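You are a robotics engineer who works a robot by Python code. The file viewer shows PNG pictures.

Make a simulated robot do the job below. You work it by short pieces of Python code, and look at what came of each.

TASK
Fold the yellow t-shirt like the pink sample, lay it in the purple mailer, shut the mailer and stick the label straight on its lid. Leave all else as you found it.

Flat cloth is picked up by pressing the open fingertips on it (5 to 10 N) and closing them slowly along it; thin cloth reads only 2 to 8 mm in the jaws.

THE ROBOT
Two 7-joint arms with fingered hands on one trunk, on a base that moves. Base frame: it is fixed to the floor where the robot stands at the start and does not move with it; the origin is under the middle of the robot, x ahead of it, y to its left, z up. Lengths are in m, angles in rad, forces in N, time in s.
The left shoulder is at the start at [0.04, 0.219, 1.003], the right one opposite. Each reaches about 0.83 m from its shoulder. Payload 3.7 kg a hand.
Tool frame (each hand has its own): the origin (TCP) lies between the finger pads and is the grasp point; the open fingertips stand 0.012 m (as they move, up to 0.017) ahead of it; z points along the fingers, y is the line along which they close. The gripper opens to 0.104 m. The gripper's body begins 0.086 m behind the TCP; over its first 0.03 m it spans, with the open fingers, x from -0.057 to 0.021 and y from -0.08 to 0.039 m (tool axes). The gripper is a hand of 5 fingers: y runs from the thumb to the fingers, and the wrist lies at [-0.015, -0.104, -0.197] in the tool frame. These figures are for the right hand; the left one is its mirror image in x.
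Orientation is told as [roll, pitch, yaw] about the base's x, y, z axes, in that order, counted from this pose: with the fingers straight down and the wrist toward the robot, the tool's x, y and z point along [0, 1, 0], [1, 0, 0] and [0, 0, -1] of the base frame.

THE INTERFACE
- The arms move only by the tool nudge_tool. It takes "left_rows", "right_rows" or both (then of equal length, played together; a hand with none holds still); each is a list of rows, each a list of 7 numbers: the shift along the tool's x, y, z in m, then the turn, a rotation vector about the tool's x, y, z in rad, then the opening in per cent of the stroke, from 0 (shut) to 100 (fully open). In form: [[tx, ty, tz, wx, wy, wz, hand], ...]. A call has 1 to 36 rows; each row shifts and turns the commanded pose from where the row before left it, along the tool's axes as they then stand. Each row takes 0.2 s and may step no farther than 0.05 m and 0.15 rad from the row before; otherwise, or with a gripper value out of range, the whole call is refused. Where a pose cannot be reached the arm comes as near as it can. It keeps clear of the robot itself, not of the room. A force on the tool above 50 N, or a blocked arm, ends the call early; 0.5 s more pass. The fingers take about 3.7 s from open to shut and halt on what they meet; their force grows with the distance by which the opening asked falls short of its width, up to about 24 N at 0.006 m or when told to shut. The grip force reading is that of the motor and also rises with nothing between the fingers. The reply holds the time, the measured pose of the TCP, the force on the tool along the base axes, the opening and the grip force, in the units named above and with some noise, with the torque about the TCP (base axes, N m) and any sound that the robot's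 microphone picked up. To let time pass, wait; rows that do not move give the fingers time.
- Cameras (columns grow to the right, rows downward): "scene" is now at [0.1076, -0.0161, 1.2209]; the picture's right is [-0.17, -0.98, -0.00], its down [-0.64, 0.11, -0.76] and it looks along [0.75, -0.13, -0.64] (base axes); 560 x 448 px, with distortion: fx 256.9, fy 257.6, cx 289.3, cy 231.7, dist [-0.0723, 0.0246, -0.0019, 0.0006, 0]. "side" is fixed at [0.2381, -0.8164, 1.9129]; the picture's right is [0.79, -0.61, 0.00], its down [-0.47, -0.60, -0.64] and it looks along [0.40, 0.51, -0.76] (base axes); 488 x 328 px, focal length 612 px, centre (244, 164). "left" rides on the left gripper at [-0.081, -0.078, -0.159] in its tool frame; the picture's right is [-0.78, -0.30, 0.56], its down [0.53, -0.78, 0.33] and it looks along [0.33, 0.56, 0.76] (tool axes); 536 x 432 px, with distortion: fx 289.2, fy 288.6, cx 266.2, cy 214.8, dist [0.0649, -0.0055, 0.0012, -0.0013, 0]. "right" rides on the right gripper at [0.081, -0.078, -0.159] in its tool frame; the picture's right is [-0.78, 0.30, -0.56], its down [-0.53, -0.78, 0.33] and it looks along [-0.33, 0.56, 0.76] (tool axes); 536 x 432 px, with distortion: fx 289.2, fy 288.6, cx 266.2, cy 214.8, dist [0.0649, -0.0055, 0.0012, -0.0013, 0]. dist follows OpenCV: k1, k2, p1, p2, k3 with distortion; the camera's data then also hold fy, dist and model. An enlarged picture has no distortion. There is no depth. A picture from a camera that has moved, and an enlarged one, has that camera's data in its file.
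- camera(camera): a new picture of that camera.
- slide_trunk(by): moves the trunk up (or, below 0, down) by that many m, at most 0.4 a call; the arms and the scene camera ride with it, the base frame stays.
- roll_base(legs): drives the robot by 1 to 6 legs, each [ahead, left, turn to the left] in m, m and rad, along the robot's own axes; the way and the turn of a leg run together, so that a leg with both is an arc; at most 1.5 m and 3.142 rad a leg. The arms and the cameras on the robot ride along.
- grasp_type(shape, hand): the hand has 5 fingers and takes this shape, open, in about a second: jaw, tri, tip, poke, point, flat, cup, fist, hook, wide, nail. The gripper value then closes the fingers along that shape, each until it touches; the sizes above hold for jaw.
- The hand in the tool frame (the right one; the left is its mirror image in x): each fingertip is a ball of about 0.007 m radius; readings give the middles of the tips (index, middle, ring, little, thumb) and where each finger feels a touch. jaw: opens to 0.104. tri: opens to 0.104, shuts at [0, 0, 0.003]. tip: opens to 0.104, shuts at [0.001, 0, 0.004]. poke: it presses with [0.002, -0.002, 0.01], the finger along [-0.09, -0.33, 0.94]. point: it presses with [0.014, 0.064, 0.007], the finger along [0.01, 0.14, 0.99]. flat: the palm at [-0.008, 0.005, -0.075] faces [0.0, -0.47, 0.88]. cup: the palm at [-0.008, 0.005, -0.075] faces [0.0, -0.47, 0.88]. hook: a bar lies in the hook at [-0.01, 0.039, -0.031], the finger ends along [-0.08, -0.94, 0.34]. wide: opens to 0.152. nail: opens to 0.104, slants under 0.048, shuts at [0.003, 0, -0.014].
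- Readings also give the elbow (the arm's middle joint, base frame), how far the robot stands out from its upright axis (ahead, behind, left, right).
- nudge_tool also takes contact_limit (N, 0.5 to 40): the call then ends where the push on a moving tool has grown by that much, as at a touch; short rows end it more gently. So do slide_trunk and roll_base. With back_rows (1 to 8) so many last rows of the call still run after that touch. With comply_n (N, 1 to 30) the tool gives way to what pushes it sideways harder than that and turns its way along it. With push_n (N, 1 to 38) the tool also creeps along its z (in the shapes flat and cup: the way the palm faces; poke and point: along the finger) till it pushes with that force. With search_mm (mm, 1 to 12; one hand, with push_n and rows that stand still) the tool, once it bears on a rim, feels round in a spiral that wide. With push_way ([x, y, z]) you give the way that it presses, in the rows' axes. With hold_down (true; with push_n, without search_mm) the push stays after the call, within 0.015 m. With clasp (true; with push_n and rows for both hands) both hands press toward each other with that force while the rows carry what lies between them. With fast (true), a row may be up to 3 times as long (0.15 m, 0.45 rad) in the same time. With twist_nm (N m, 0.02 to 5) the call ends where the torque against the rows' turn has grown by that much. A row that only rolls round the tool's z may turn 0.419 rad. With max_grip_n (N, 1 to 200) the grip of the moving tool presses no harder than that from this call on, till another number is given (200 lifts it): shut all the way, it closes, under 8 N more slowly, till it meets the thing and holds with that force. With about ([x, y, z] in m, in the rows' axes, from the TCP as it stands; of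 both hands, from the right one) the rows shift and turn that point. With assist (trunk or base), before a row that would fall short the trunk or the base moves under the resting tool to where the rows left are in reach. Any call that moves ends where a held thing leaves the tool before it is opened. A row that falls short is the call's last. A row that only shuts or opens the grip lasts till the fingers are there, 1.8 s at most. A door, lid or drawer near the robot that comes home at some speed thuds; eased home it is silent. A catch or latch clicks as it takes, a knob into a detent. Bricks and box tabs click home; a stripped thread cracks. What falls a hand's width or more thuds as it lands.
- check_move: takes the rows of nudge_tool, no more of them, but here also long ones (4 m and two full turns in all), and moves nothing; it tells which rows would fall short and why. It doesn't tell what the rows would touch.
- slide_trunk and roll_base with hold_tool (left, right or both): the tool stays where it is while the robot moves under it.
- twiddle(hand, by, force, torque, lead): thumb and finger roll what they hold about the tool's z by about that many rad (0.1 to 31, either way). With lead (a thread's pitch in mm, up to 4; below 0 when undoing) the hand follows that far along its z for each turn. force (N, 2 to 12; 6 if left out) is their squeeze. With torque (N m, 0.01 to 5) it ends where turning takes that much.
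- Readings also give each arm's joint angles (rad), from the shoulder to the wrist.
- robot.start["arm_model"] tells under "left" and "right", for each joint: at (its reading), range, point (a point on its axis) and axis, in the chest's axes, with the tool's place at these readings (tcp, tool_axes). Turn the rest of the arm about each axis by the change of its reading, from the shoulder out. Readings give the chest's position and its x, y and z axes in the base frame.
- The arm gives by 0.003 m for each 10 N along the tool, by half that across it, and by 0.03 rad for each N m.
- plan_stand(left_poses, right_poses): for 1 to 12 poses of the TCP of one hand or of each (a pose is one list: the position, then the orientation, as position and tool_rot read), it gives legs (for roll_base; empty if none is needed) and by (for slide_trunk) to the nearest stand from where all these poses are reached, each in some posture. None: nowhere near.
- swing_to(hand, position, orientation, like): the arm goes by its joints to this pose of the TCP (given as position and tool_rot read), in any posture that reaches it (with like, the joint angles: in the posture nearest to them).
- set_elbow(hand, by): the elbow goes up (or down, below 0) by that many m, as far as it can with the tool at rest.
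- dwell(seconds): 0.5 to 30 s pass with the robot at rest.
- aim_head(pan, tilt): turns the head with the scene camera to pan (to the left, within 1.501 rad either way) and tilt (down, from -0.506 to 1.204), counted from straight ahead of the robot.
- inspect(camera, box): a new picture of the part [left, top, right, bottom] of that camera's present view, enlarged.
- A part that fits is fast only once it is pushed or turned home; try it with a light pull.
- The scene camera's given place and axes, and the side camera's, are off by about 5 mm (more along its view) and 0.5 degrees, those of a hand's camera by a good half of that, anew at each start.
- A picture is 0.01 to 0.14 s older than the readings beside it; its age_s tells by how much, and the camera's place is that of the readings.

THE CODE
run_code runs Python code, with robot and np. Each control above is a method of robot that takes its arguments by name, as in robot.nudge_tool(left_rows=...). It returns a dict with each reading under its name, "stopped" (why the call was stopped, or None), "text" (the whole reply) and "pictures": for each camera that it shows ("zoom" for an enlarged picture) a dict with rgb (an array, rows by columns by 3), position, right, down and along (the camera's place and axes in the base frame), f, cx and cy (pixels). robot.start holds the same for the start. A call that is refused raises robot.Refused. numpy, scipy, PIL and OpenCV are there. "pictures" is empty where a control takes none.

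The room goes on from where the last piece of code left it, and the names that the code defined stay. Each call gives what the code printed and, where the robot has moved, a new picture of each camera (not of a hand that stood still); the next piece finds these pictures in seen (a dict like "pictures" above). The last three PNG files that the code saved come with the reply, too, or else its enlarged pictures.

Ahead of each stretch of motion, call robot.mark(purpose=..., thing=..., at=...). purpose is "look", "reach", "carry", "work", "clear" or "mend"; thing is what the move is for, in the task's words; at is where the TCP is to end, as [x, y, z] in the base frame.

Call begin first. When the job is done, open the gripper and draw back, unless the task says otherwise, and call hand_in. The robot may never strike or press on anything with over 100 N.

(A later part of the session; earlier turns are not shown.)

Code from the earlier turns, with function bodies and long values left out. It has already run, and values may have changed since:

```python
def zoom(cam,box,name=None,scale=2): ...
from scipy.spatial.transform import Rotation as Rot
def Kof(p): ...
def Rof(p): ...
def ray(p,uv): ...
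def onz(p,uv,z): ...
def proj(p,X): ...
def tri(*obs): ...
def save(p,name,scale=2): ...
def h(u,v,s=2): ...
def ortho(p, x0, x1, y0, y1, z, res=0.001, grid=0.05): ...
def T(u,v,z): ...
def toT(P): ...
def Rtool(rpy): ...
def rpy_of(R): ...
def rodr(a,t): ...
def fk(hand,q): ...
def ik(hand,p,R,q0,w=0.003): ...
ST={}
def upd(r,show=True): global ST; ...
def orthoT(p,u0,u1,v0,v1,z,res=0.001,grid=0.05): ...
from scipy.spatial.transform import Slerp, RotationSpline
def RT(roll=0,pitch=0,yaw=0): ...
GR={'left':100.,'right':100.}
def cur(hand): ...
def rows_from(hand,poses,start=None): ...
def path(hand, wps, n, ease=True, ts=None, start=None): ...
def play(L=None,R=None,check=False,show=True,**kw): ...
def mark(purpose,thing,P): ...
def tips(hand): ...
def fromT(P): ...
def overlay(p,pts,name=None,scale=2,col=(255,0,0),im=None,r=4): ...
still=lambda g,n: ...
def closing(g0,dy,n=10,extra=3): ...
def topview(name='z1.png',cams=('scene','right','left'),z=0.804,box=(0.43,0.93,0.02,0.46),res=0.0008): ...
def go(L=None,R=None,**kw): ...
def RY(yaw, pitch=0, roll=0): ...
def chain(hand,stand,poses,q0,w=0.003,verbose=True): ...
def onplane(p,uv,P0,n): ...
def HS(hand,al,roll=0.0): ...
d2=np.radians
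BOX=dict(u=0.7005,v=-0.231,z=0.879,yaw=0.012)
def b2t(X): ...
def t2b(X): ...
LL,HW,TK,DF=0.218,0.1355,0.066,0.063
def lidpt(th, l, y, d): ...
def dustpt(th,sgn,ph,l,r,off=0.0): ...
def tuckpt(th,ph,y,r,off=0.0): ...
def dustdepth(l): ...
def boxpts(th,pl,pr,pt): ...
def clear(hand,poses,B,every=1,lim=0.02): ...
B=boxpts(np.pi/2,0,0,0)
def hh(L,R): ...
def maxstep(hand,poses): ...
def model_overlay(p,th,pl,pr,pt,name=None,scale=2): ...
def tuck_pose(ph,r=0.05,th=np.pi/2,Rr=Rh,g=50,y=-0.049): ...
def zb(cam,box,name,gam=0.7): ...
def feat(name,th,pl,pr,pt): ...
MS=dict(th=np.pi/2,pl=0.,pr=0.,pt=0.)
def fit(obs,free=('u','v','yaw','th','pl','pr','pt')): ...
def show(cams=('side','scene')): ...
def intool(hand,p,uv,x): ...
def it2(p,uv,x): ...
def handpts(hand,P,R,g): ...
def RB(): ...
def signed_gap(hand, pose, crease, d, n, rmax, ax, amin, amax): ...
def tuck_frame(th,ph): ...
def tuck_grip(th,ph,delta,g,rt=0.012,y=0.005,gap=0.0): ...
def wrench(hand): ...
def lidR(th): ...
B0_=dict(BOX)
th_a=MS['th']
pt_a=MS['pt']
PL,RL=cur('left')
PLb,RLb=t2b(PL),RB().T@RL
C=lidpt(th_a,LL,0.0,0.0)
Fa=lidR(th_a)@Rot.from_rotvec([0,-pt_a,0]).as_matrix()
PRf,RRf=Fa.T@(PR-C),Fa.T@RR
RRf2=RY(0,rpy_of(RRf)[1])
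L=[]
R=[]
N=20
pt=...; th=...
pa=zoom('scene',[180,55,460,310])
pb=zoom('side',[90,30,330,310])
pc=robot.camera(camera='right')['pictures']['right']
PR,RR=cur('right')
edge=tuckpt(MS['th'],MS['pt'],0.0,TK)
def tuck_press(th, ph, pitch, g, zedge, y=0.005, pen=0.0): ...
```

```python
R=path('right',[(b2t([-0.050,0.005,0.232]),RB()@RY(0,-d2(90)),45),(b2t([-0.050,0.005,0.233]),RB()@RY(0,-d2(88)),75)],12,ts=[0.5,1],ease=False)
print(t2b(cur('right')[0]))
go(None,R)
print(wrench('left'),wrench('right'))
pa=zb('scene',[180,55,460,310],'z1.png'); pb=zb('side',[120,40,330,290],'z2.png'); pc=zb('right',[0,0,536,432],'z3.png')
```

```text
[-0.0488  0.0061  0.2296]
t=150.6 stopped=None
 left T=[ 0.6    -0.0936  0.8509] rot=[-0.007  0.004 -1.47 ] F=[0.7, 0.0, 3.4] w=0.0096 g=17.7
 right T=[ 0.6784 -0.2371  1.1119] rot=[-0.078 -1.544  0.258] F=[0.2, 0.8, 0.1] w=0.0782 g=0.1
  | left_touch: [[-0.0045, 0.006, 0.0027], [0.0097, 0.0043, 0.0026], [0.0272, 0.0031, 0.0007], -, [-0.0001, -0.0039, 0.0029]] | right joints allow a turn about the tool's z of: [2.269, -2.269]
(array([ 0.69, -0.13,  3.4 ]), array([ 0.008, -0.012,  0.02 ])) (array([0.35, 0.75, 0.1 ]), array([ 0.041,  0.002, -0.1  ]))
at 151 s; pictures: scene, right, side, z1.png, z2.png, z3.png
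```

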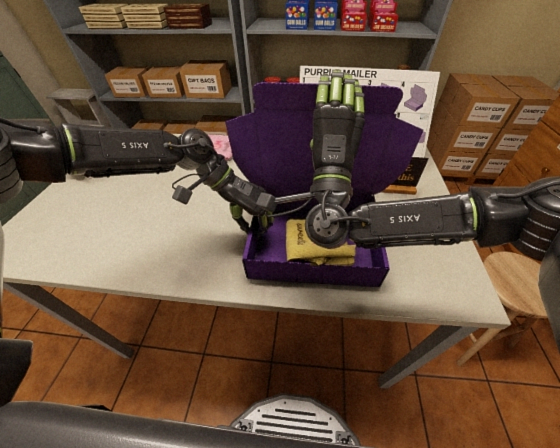

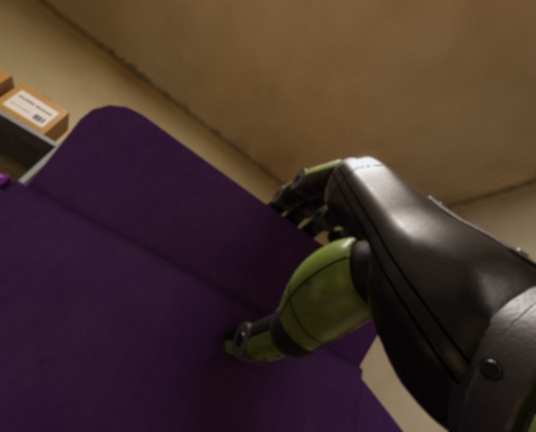

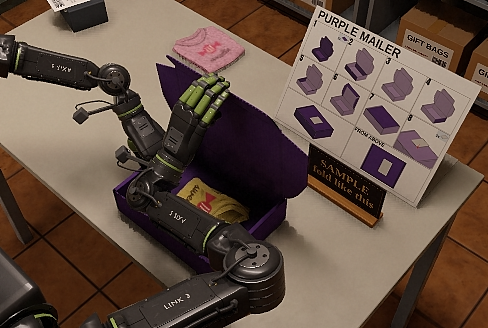

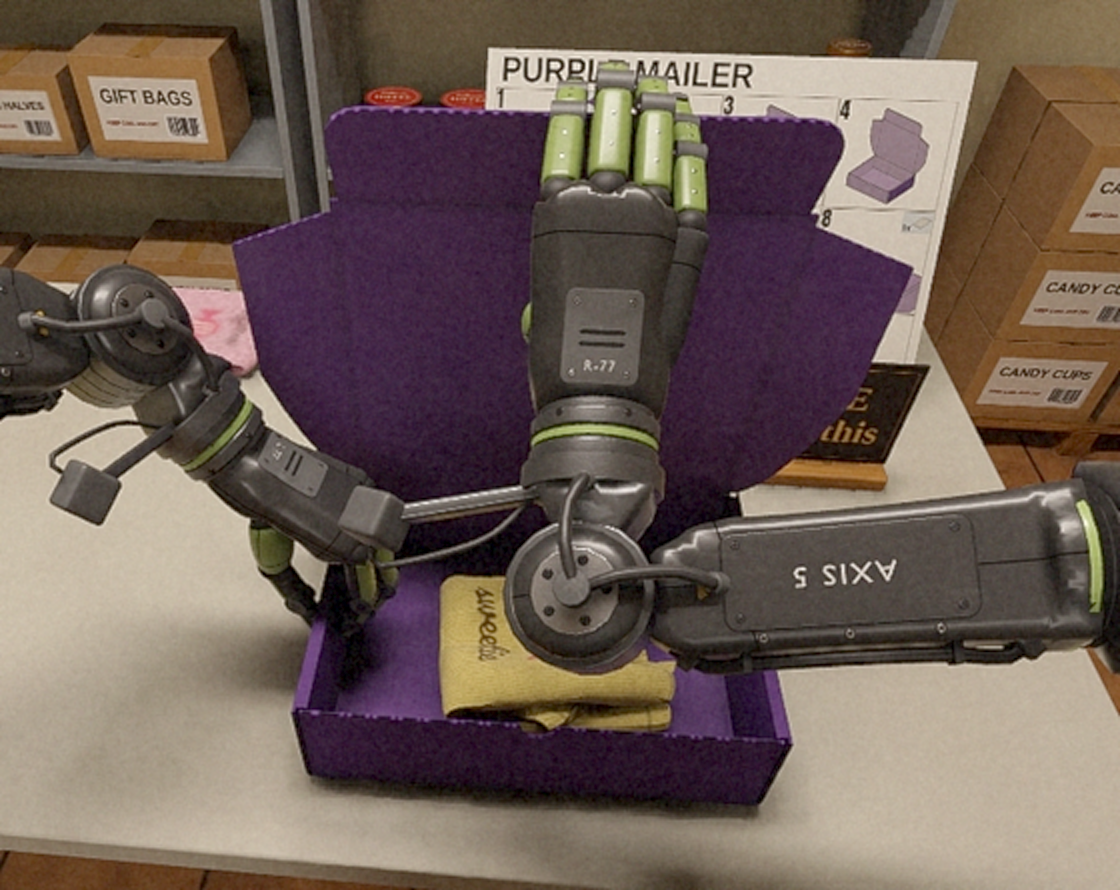

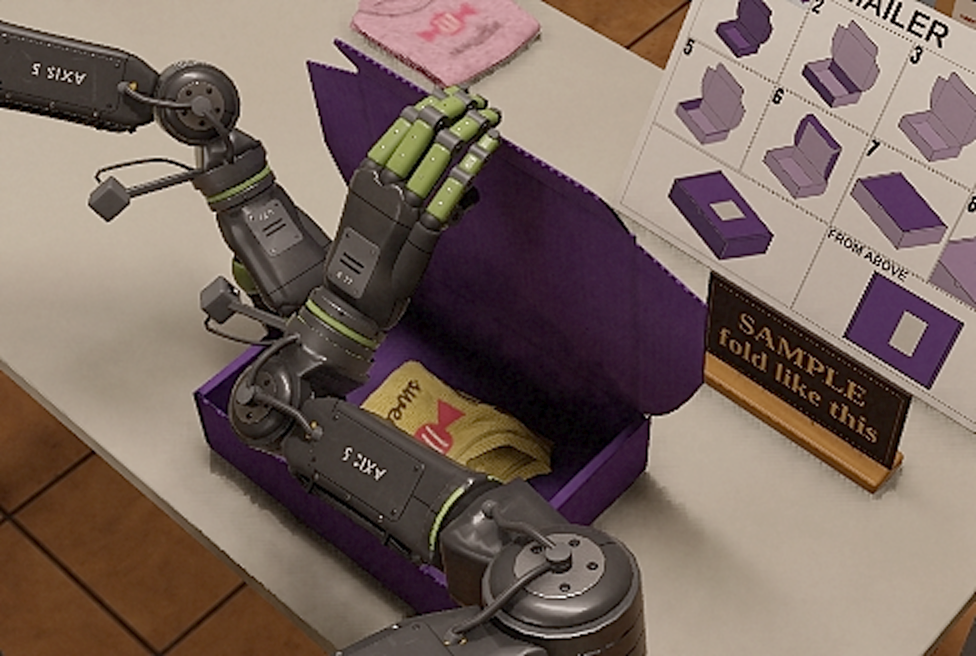

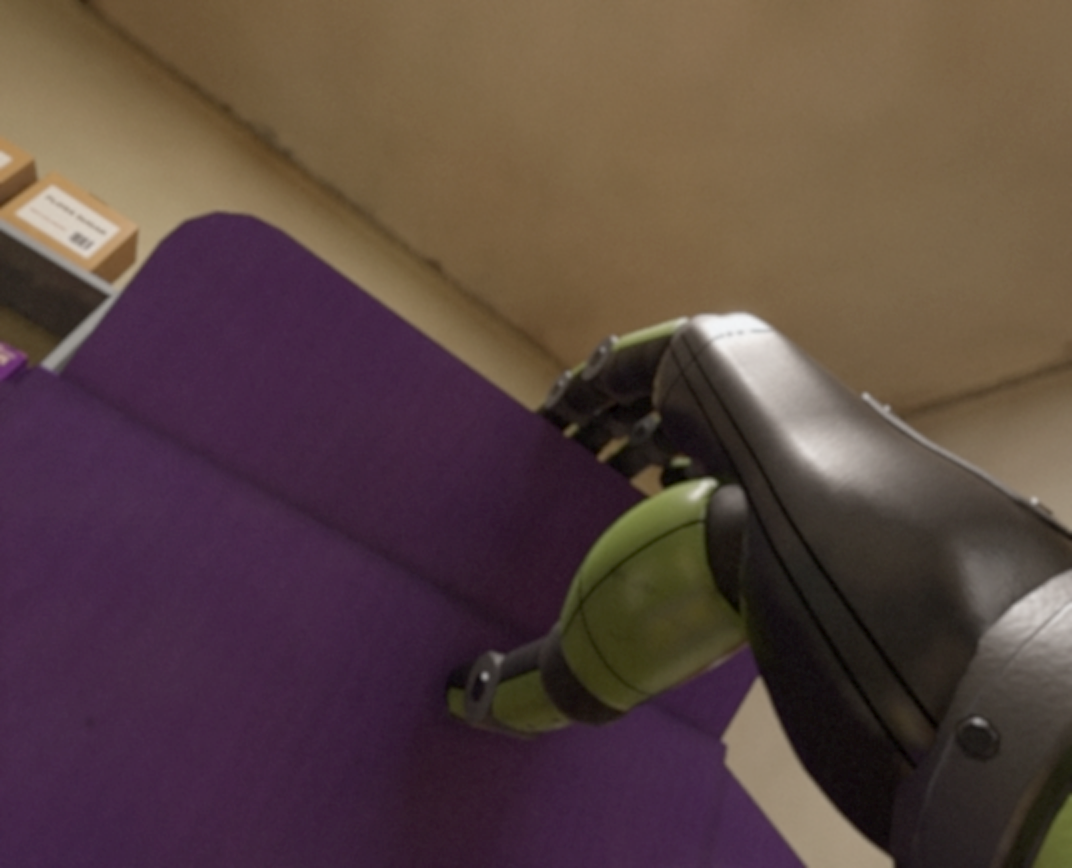

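```python
fit([(pa,'FLt',(291,712)),(pa,'FRt',(793,742)),(pa,'FLb',(307,772)),(pa,'FRb',(762,803)),(pa,'Ltip',(232,243)),(pa,'Rtip',(913,268)),(pa,'TR',(820,217)),(pa,'TL',(329,199)),(pa,'tuckL',(329,115)),(pa,'tuckR',(838,126)),
     (pb,'Ltip',(306,61)),(pb,'Rtip',(707,308)),(pb,'Rbend',(703,381)),(pb,'BRt',(650,415)),(pb,'BRb',(645,468)),(pb,'FLt',(192,393)),(pb,'FLb',(210,445)),(pb,'TR',(634,236)),(pb,'tuckL',(337,42)),(pc,'TL',(42,366)),(pc,'TR',(724,745)),(pc,'tuckL',(215,212))])
PR,RR=cur('right'); edge=tuckpt(MS['th'],MS['pt'],0.0,TK); print('edge in tool',(edge-PR)@RR,t2b(edge))
print(signed_gap('right',(PR,RR,75),*tuck_frame(MS['th'],MS['pt'])[:3],TK,RB()[:,1],-0.13,0.13),ST['right_fingertips'])
```

```text
u 0.7279 v -0.2396 yaw 1.4 | th 84.7 pl 0.9 pr 1.2 pt 24.0 {'FLt0': 3.2, 'FRt1': 1.2, 'FLb2': 4.7, 'FRb3': 3.0, 'Ltip4': 2.6, 'Rtip5': 1.6, 'TR6': 1.8, 'TL7': 1.7, 'tuckL8': 0.6, 'tuckR9': 5.2, 'Ltip10': 1.3, 'Rtip11': 4.0, 'Rbend12': 3.1, 'BRt13': 2.2, 'BRb14': 2.3, 'FLt15': 4.1, 'FLb16': 2.3, 'TR17': 3.2, 'tuckL18': 6.9, 'TL19': 5.8, 'TR20': 2.2, 'tuckL21': 4.5}
edge in tool [-0.0039  0.0417 -0.0038] [-0.0522 -0.      0.2747]
{'thumb': (0.031, np.str_('thumb tip')), 'fingers': (-0.0032, np.str_('ring tip')), 'palm': (0.0732, np.str_('palm'))} [[0.0062, 0.0462, 0.0041], [-0.0107, 0.0456, 0.0047], [-0.0277, 0.047, 0.0012], [-0.0433, 0.0459, -0.0144], [0.0001, -0.0468, 0.0026]]
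at 151 s; pictures: none, as the robot has not moved
```

```python
th=d2(85)
R=[tuck_press(th,d2(24),d2(88),80,-0.008,pen=-0.001),tuck_press(th,d2(24),d2(88),82,-0.012,pen=0.0)]
phs=np.linspace(30,125,17)
for ph in phs:
    pit=np.interp(ph,[24,65,125],[88,86,72]); ze=np.interp(ph,[24,90,125],[-0.012,-0.012,-0.004])
    if ph<=88: R.append(tuck_press(th,d2(ph),d2(pit),82,ze,pen=0.003))
    else:
        Rr=RB()@RY(0,-d2(pit)); R.append((tuckpt(th,d2(ph),0.005,0.05,0.0065)-Rr@np.array([0,0.007+82*0.00052,0.004]),Rr,82))
print(np.array([np.r_[t2b(p[0]),(p[0]+p[1]@[-0.015,-0.104,-0.197])] for p in R]).round(3)); print(maxstep('right',R))
clear('right',R[-1:],boxpts(th,0,0,d2(125)),lim=0.03); hh([(*cur('left'),10)]*len(R),R)
if go(None,R+[R[-1]]*5,contact_limit=25) is not None:
    print(wrench('left'),wrench('right'),toT(ST['right_elbow']))
    MS.update(th=th,pt=d2(125)); show(('side','scene'))
```

```text
[[-0.044  0.005  0.235  0.483 -0.256  1.017]
 [-0.04   0.005  0.233  0.487 -0.256  1.015]
 [-0.047  0.005  0.227  0.481 -0.256  1.01 ]
 [-0.052  0.005  0.222  0.474 -0.256  1.006]
 [-0.057  0.005  0.218  0.469 -0.256  1.003]
 [-0.062  0.005  0.212  0.464 -0.256  0.998]
 [-0.066  0.005  0.207  0.459 -0.256  0.994]
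 [-0.07   0.005  0.201  0.455 -0.256  0.989]
 [-0.072  0.005  0.194  0.452 -0.256  0.984]
 [-0.075  0.005  0.187  0.447 -0.257  0.982]
 [-0.078  0.005  0.181  0.442 -0.257  0.98 ]
 [-0.079  0.005  0.176  0.439 -0.257  0.98 ]
 [-0.082  0.005  0.172  0.435 -0.257  0.981]
 [-0.083  0.005  0.167  0.432 -0.257  0.981]
 [-0.083  0.005  0.162  0.43  -0.257  0.982]
 [-0.084  0.005  0.157  0.429 -0.257  0.982]
 [-0.083  0.005  0.152  0.428 -0.257  0.983]
 [-0.082  0.005  0.148  0.428 -0.257  0.984]
 [-0.081  0.005  0.144  0.428 -0.257  0.985]]
(np.float64(0.009), np.float64(0.024))
right 0  tuck:-0.0019(middle tip)
hand-hand (np.float64(0.085), 'palm', 'camera')
t=156.7 stopped=None
 left T=[ 0.5997 -0.0936  0.8505] rot=[-0.007  0.004 -1.47 ] F=[0.6, 0.9, 3.7] w=0.0106 g=18.0
 right T=[ 0.6451 -0.2361  1.0251] rot=[ 0.007 -1.265  0.199] F=[-0.8, 0.6, 4.4] w=0.0865 g=0.1
  | left_mean force: [0.57, 0.85, 3.66] | left_touch: [[-0.0052, 0.0057, 0.0028], [0.0114, 0.0052, 0.0019], [0.028, 0.0036, 0.0012], -, [-0.0002, -0.004, 0.0012]] | right_mean force: [-0.83, 0.48, 4.55] | right_touch: [[0.006, 0.0459, 0.0075], [-0.0107, 0.0456, 0.0077], -, -, -] | right joints allow a turn about the tool's z of: [1.571, -2.094]
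(array([0.77, 0.76, 3.7 ]), array([0.01 , 0.049, 0.01 ])) (array([-0.66,  0.75,  4.4 ]), array([ 0.015, -0.126, -0.1  ])) [ 0.4449 -0.5447  1.049 ]
at 157 s; pictures: scene, right, side, z1.png, z2.png
```

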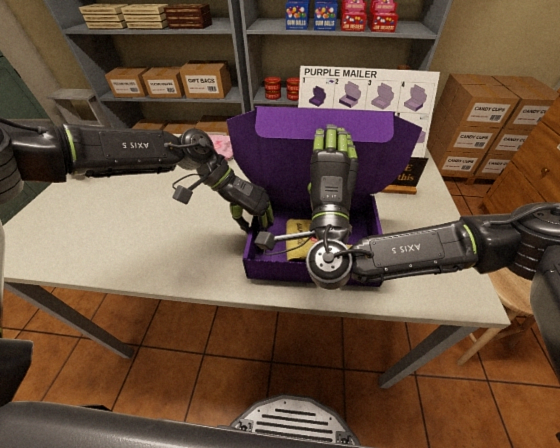

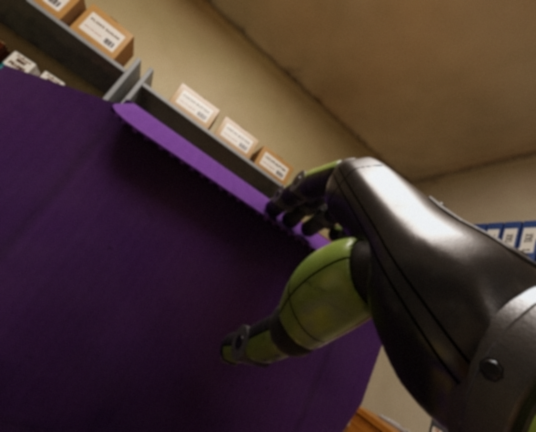

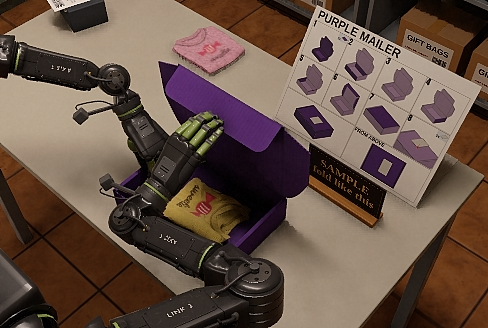

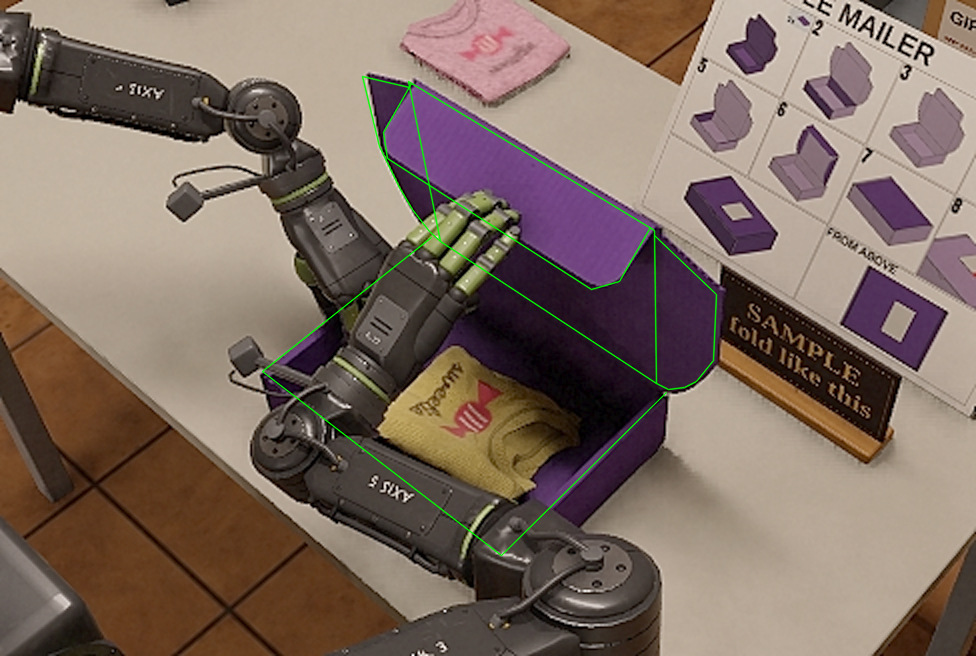

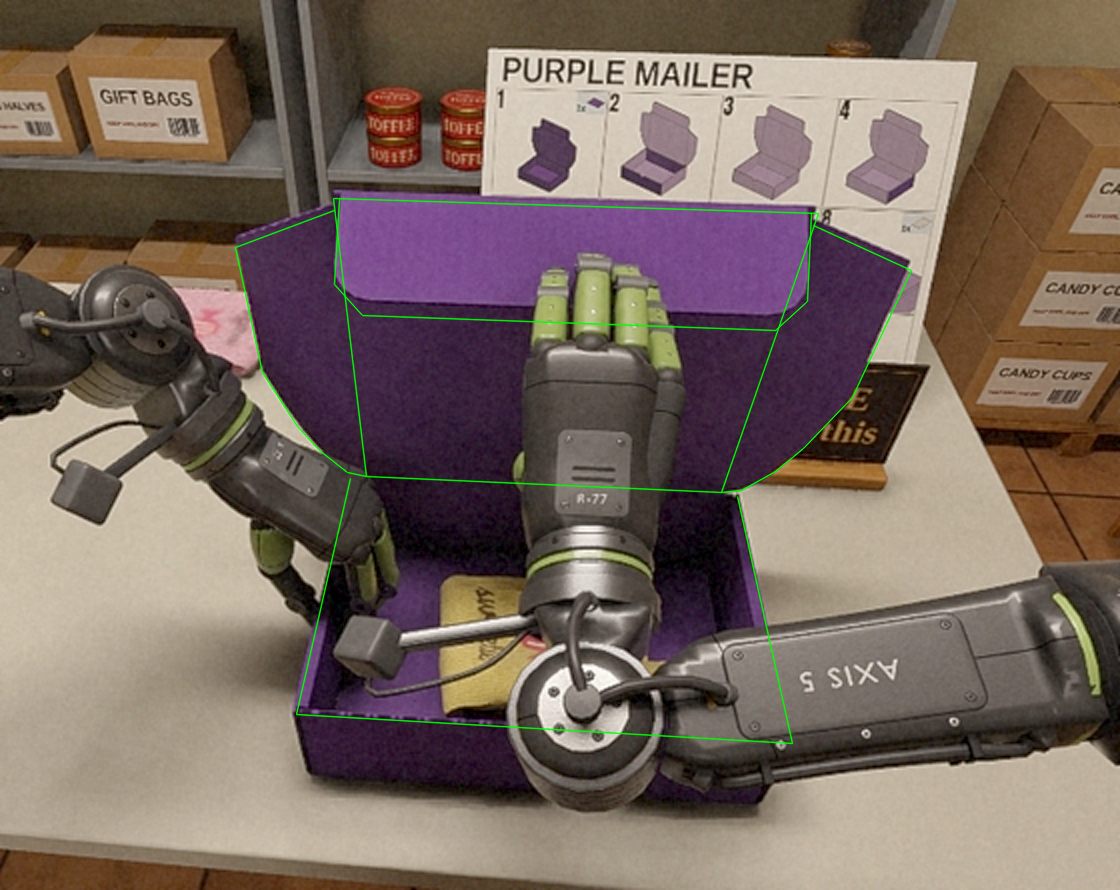

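```python
R=path('right',[(b2t([-0.095,0.003,0.175]),RB()@RY(0,-d2(74)),82),(b2t([-0.112,-0.01,0.205]),RB()@RY(0,-d2(72)),78)],8)
mark('clear','purple mailer tuck flap',R[-1][0])
go(None,R)
pa=zb('scene',[180,55,460,310],'z1.png'); pb=zb('side',[120,40,330,290],'z2.png'); pc=zb('right',[0,0,536,432],'z3.png')
```

```text
t=158.9 stopped=None
 left T=[ 0.6008 -0.0941  0.8503] rot=[-0.005  0.003 -1.468] F=[2.0, 0.8, 3.7] w=0.0099 g=17.8
 right T=[ 0.6183 -0.2522  1.0814] rot=[ 0.007 -1.248  0.19 ] F=[0.0, 0.8, 0.0] w=0.0792 g=0.1
  | left_touch: [[-0.008, 0.0066, 0.003], [0.0114, 0.004, 0.0023], [0.0266, 0.0025, 0.0007], -, [-0.0003, -0.004, 0.001]] | right joints allow a turn about the tool's z of: [1.396, -2.094]
at 159 s; pictures: scene, right, side, z1.png, z2.png, z3.png
```

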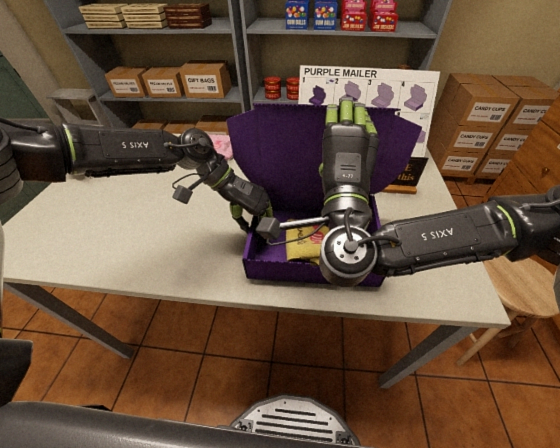

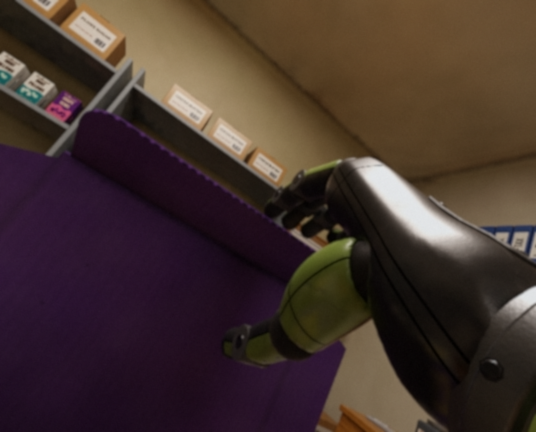

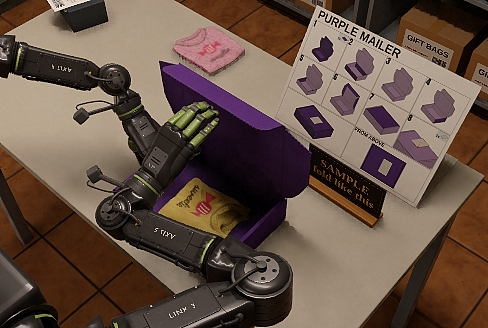

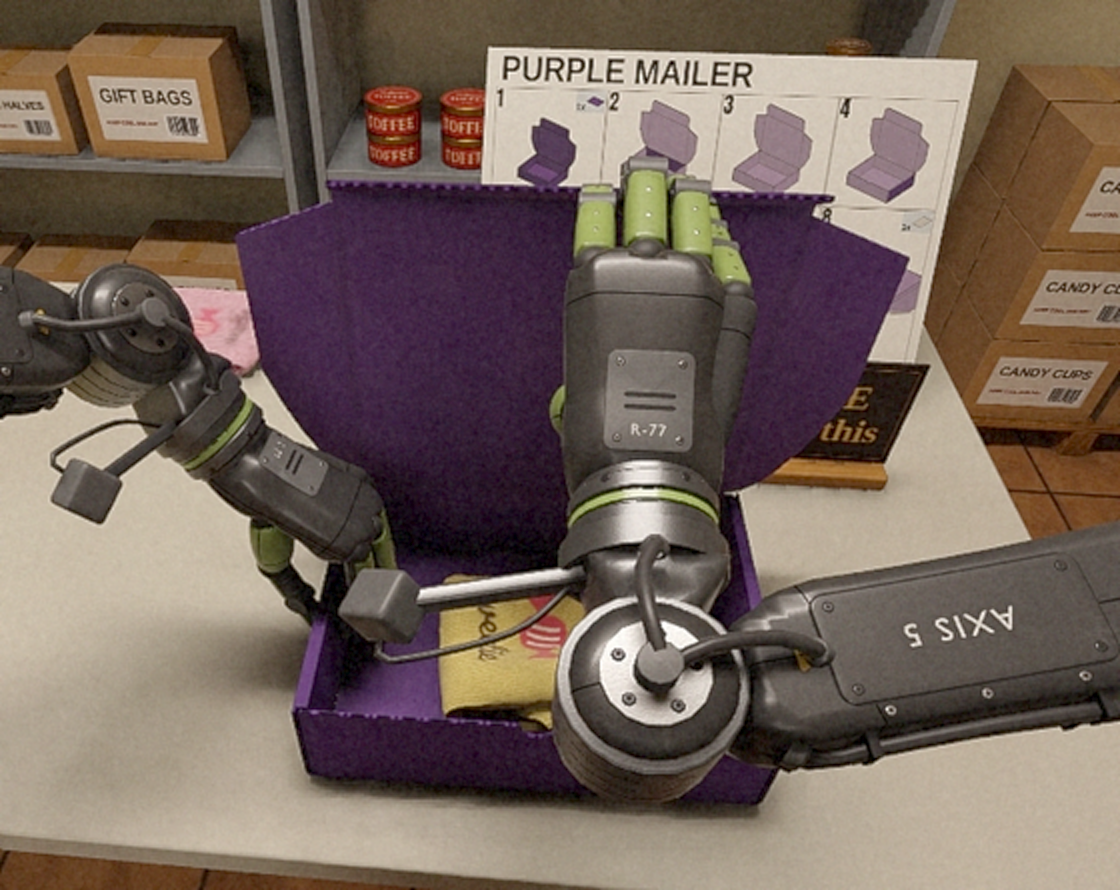

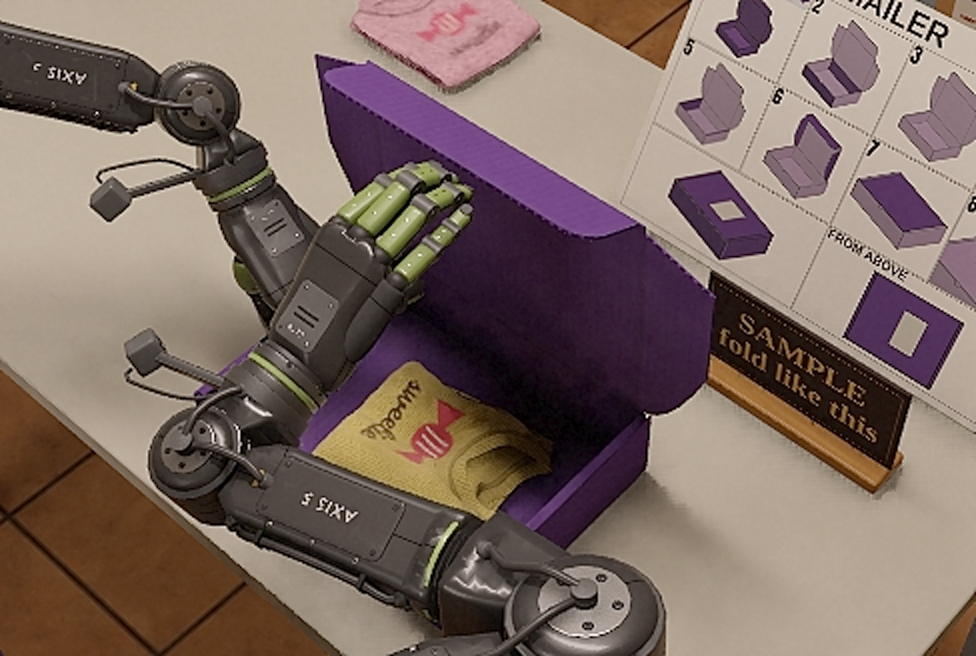

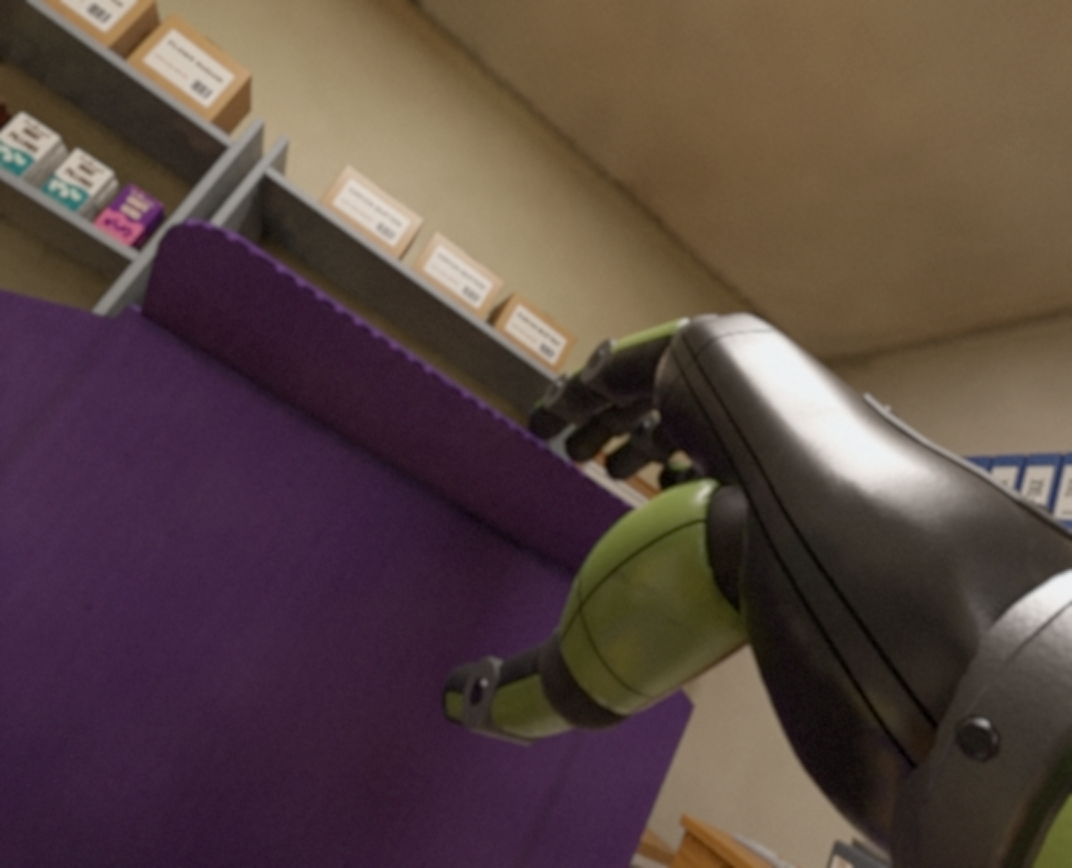

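```python
MS['pt']=d2(65)
fit([(pa,'FLt',(291,712)),(pa,'FLb',(307,772)),(pa,'FRb',(762,803)),(pa,'Ltip',(236,235)),(pa,'Rtip',(910,258)),(pa,'tuckL',(328,184)),(pa,'tuckR',(832,198)),
     (pb,'Ltip',(315,53)),(pb,'Rtip',(715,297)),(pb,'BRt',(650,415)),(pb,'BRb',(645,468)),(pb,'TR',(644,224)),(pb,'tuckL',(322,84)),(pb,'tuckR',(595,238)),(pb,'TL',(368,62)),(pc,'TL',(134,307)),(pc,'tuckL',(185,222)),(pc,'Rtip',(694,706))])
print(ST['left_joint angles'],ST['right_joint angles'],toT(ST['chest position']))
```

```text
u 0.7286 v -0.2399 yaw 1.5 | th 87.5 pl 0.6 pr -0.0 pt 65.0 {'FLt0': 3.1, 'FLb1': 4.2, 'FRb2': 2.2, 'Ltip3': 1.6, 'Rtip4': 1.4, 'tuckL5': 2.0, 'tuckR6': 3.3, 'Ltip7': 0.7, 'Rtip8': 2.4, 'BRt9': 2.4, 'BRb10': 2.6, 'TR11': 1.3, 'tuckL12': 6.4, 'tuckR13': 7.5, 'TL14': 3.8, 'TL15': 5.5, 'tuckL16': 3.9, 'Rtip17': 0.9}
[1.827, 0.668, -2.152, 1.494, -0.649, 0.878, 1.862] [1.522, 0.419, -1.735, 2.217, -0.454, -1.81, 1.621] [ 0.1112 -0.2272  1.1014]
at 159 s; pictures: none, as the robot has not moved
```

```python
SG={'left':1,'right':-1}
def dust_frame(hand,th,ph,l=0.0):
    s=SG[hand]; c=dustpt(th,s,ph,l,0.0); return c,dustpt(th,s,ph,l,1.0)-c,dustpt(th,s,ph,l,0.0,1.0)-c
def dust_pose(hand,th,ph,dl,g,r=0.022,off=-0.0006,l=0.165):
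    c,d,n=dust_frame(hand,th,ph,l); z=-d*np.cos(dl)+n*np.sin(dl); y=d*np.sin(dl)+n*np.cos(dl)
    return (c+r*d+off*n,np.c_[np.cross(y,z),y,z],g)
def dgap(hand,pose,th,ph):
    c,d,n=dust_frame(hand,th,ph); return signed_gap(hand,pose,c,d,n,DF,lidpt(th,1.,0.,0.)-lidpt(th,0.,0.,0.),0.09,0.192)
th=MS['th']; Bn=boxpts(**MS)
PL,RL=cur('left')
L=path('left',[(PL,RL,30)],5,ease=False)
st=(PL,RL); GRs=GR['left']; GR['left']=30
L+=path('left',[(PL+[0,0.005,0.05],RL,45),(b2t([-0.07,0.235,0.135]),dust_pose('left',th,0,d2(15),45)[1]@Rot.from_rotvec([0,-0.5,0]).as_matrix(),45),dust_pose('left',th,0,d2(22),45,r=0.092,off=-0.004),dust_pose('left',th,0,d2(27),22,r=0.024,off=0.001)],31,ts=[0.13,0.58,0.76,1],ease=False,start=st)
GR['left']=GRs
R=path('right',[(b2t([-0.095,-0.17,0.18]),dust_pose('right',th,0,d2(35),45)[1],45),(b2t([-0.05,-0.228,0.168]),dust_pose('right',th,0,d2(25),45)[1],45),dust_pose('right',th,0,d2(22),45,r=0.092,off=-0.004),dust_pose('right',th,0,d2(27),22,r=0.024,off=0.001)],36,ts=[0.52,0.68,0.79,1],ease=False)
print(maxstep('left',L),maxstep('right',R)); clear('left',L[6:],Bn,lim=0.008); clear('right',R,Bn,lim=0.008); hh(L,R)
print(dgap('left',L[-1],th,0),dgap('right',R[-1],th,0))
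play(L,R,check=True)
stand=toT(ST['chest position'])
q=chain('left',stand,[(i,L[i][0],L[i][1]) for i in (8,12,16,20,24,28,35)]+[(a,)+dust_pose('left',th,d2(a),d2(36),14)[:2] for a in (0,22,44)],ST['left_joint angles'])
q=chain('right',stand,[(i,R[i][0],R[i][1]) for i in (4,8,12,16,20,24,28,35)]+[(a,)+dust_pose('right',th,d2(a),d2(36),14)[:2] for a in (0,22,44)],ST['right_joint angles'])
hh([dust_pose('left',th,d2(44),d2(36),14)],[dust_pose('right',th,d2(44),d2(36),14)])
```

```text
(np.float64(0.015), np.float64(0.181)) (np.float64(0.016), np.float64(0.088))
left 0  walls:0.0047(index tip)
left 1  walls:0.0078(index tip)
left 28  Lflap:0.0059(little tip)
left 29  Lflap:0.0040(little tip)
right 34  Rflap:0.0047(little tip)
right 35  Rflap:0.0035(little tip)
hand-hand (np.float64(0.149), 'palm', 'thumb tip')
{'thumb': (0.0065, np.str_('thumb tip')), 'fingers': (0.0035, np.str_('little tip')), 'palm': (0.0383, np.str_('palm'))} {'thumb': (0.0065, np.str_('thumb tip')), 'fingers': (0.0035, np.str_('little tip')), 'palm': (0.0383, np.str_('palm'))}
every row is in reach
left fingertips at the last pose, as now bent (base frame): [[0.729, 0.05, 1.052], [0.729, 0.05, 1.033], [0.728, 0.052, 1.017], [0.722, 0.062, 1.0], [0.713, 0.04, 1.045]]
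right fingertips at the last pose, as now bent (base frame): [[0.831, -0.275, 1.053], [0.832, -0.275, 1.036], [0.832, -0.278, 1.019], [0.826, -0.292, 1.004], [0.739, -0.251, 1.043]]
   8 [ 1.92  0.68 -2.13  1.5  -0.63  0.96  1.9 ] 0.0 0.0 elbow [0.4  0.18 1.18] wrist [0.62 0.01 1.1 ]
   12 [ 1.67  0.84 -1.95  1.26 -0.15  1.16  1.9 ] 0.0 0.0 elbow [0.38 0.22 1.12] wrist [0.65 0.12 1.04]
   16 [ 1.42  0.96 -1.83  1.23  0.34  1.17  2.  ] 0.0 0.0 elbow [0.34 0.24 1.07] wrist [0.61 0.19 0.96]
   20 [ 1.21  1.08 -1.72  1.5   0.95  0.97  1.96] 0.0 0.0 elbow [0.3  0.26 1.04] wrist [0.54 0.16 0.9 ]
   24 [ 1.23  1.16 -1.64  1.74  1.44  0.64  1.67] 0.0 0.001 elbow [0.29 0.28 1.05] wrist [0.52 0.13 0.95]
   28 [ 1.52  1.16 -1.77  1.77  1.89  0.29  1.17] 0.0001 0.001 elbow [0.3  0.27 1.09] wrist [0.54 0.13 1.02]
   35 [ 1.69  0.97 -2.    1.87  2.47  0.58  0.69] 0.0001 0.001 elbow [0.34 0.24 1.12] wrist [0.53 0.04 1.02]
   0 [ 1.72  0.92 -2.04  1.96  2.69  0.84  0.52] 0.0 0.0 elbow [0.36 0.23 1.12] wrist [0.51 0.01 1.02]
   22 [ 1.26  0.77 -1.5   2.04  2.83  1.38  0.04] 0.0001 0.002 elbow [0.38 0.2  1.03] wrist [ 0.49 -0.07  1.02]
   44 [ 1.25  0.48 -1.47  1.91  2.8   1.9  -0.04] 0.0 0.0 elbow [0.43 0.12 1.01] wrist [ 0.49 -0.16  1.02]
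   4 [ 1.42  0.66 -1.59  2.33 -0.37 -1.61  1.98] 0.0 0.0 elbow [ 0.41 -0.63  1.06] wrist [ 0.4  -0.33  1.06]
   8 [ 1.34  0.87 -1.49  2.37 -0.29 -1.37  2.31] 0.0 0.0 elbow [ 0.36 -0.68  1.05] wrist [ 0.41 -0.39  1.06]
   12 [ 1.26  1.07 -1.41  2.35 -0.25 -1.06  2.66] 0.0 0.0 elbow [ 0.31 -0.71  1.05] wrist [ 0.42 -0.44  1.06]
   16 [ 0.98  1.2  -1.13  2.27 -0.25 -0.72  2.97] 0.0001 0.001 elbow [ 0.26 -0.73  1.04] wrist [ 0.44 -0.5   1.04]
   20 [ 0.61  1.22 -0.71  2.09 -0.15 -0.32  2.97] 0.0001 0.001 elbow [ 0.23 -0.74  1.01] wrist [ 0.46 -0.56  1.03]
   24 [ 0.78  1.19 -0.84  1.81 -0.12  0.01  2.97] 0.0 0.0 elbow [ 0.25 -0.73  1.02] wrist [ 0.52 -0.61  1.02]
   28 [ 0.95  1.11 -1.    1.63 -0.11  0.12  2.97] 0.0 0.0 elbow [ 0.28 -0.72  1.02] wrist [ 0.56 -0.61  1.02]
   35 [ 0.97  1.   -1.03  1.78 -0.13 -0.21  2.94] 0.0 0.0 elbow [ 0.31 -0.7   1.  ] wrist [ 0.55 -0.53  1.02]
   0 [ 0.91  0.96 -0.99  1.89 -0.2  -0.48  2.95] 0.0 0.0 elbow [ 0.31 -0.7   0.99] wrist [ 0.53 -0.5   1.02]
   22 [ 0.87  0.78 -0.99  2.03 -0.35 -1.12  2.9 ] 0.0 0.0 elbow [ 0.34 -0.66  0.96] wrist [ 0.5  -0.42  1.02]
   44 [ 0.89  0.5  -1.03  1.95 -0.57 -1.63  2.82] 0.0 0.0 elbow [ 0.38 -0.58  0.93] wrist [ 0.5  -0.33  1.02]
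hand-hand (np.float64(0.045), 'wrist', 'wrist')
at 159 s; pictures: scene, side
```

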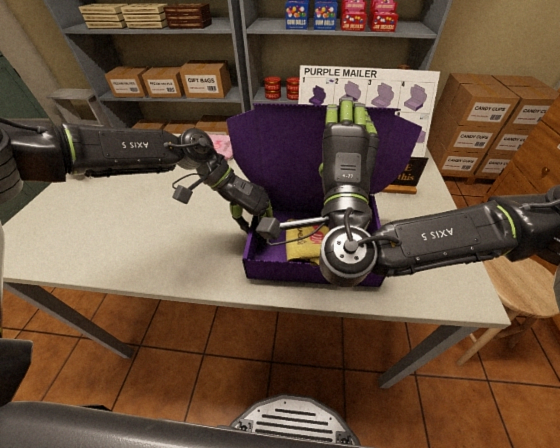

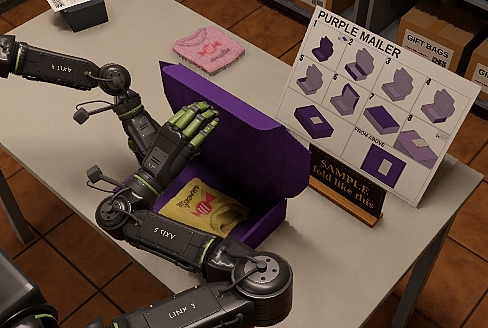

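```python
print(BOX,MS,GR)
a=zb('scene',[180,55,460,310],'a.png')
b=zb('side',[120,40,330,290],'b.png')
```

```text
{'u': 0.7285741344636498, 'v': -0.23988154772892908, 'z': 0.879, 'yaw': 0.025437881624923064} {'th': 1.5275386426020088, 'pl': 0.01012022064406903, 'pr': -0.00026296446078615963, 'pt': 1.1340772434327202} {'left': 0.0, 'right': 78.0}
at 159 s; pictures: a.png, b.png
```

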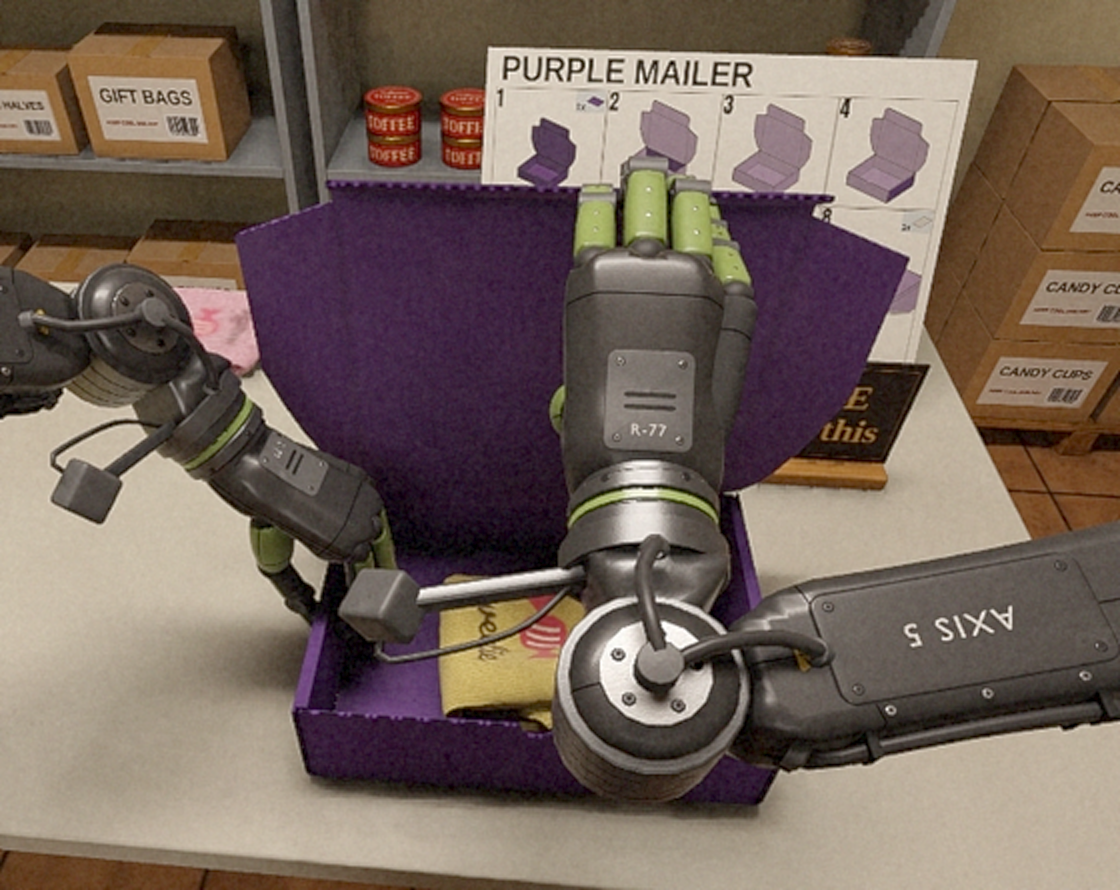

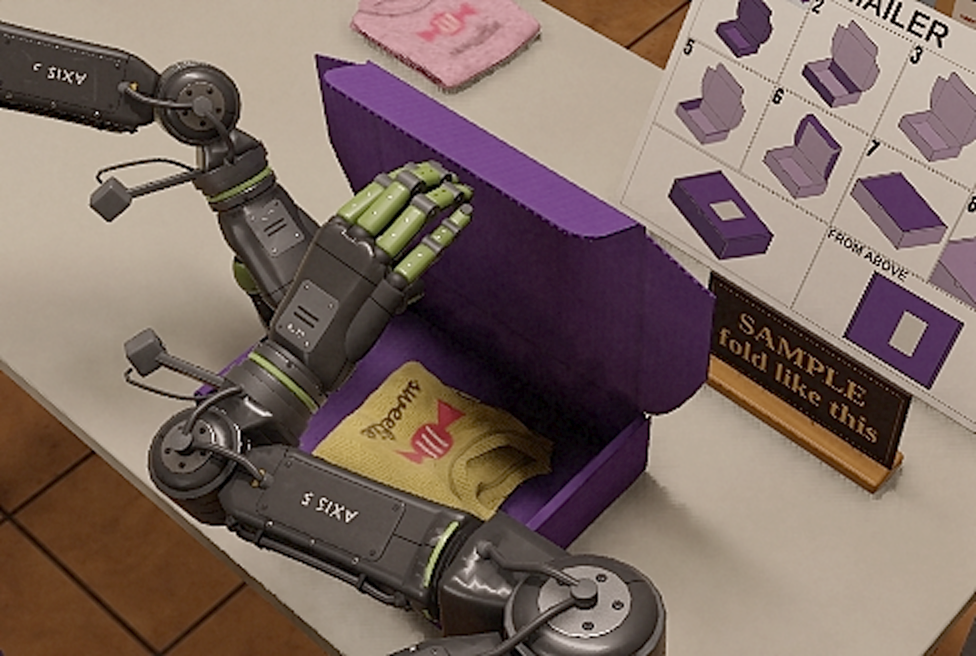

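```python
np.set_printoptions(precision=3,suppress=True,linewidth=170)
am=robot.start['arm_model']
for hd in ('left','right'):
    print(hd,[np.round(j['range'],2).tolist() for j in (am[hd]['joints'] if isinstance(am[hd],dict) and 'joints' in am[hd] else am[hd])] if True else '')
for hd in ('left','right'):
    for (ph,dl,g,r) in [(0,22,45,0.092),(0,27,22,0.024),(44,36,14,0.024)]:
        p=dust_pose(hd,MS['th'],d2(ph),d2(dl),g,r)
        print(hd,ph,dl,'box',t2b(p[0]),'Rcols',(RB().T@p[1]).T.round(2).tolist(),p[2])
print(HS('left',d2(30)).T)
print(RB())
P,R=cur('left'); print(P,R.T)
hp=handpts('left',np.zeros(3),np.eye(3),50)
print(type(hp), [np.shape(x) for x in hp] if isinstance(hp,tuple) else np.shape(hp))
print(hp)
B=boxpts(**MS); print(type(B), {k:np.shape(v) for k,v in B.items()} if isinstance(B,dict) else np.shape(B))
print(ST['text'][:2500])
```

```text
Traceback (most recent call last):
  File "code70", line 5, in <module>
    print(hd,[np.round(j['range'],2).tolist() for j in (am[hd]['joints'] if isinstance(am[hd],dict) and 'joints' in am[hd] else am[hd])] if True else '')
                       ~^^^^^^^^^
TypeError: string indices must be integers, not 'str'
at 159 s; pictures: none, as the robot has not moved
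```

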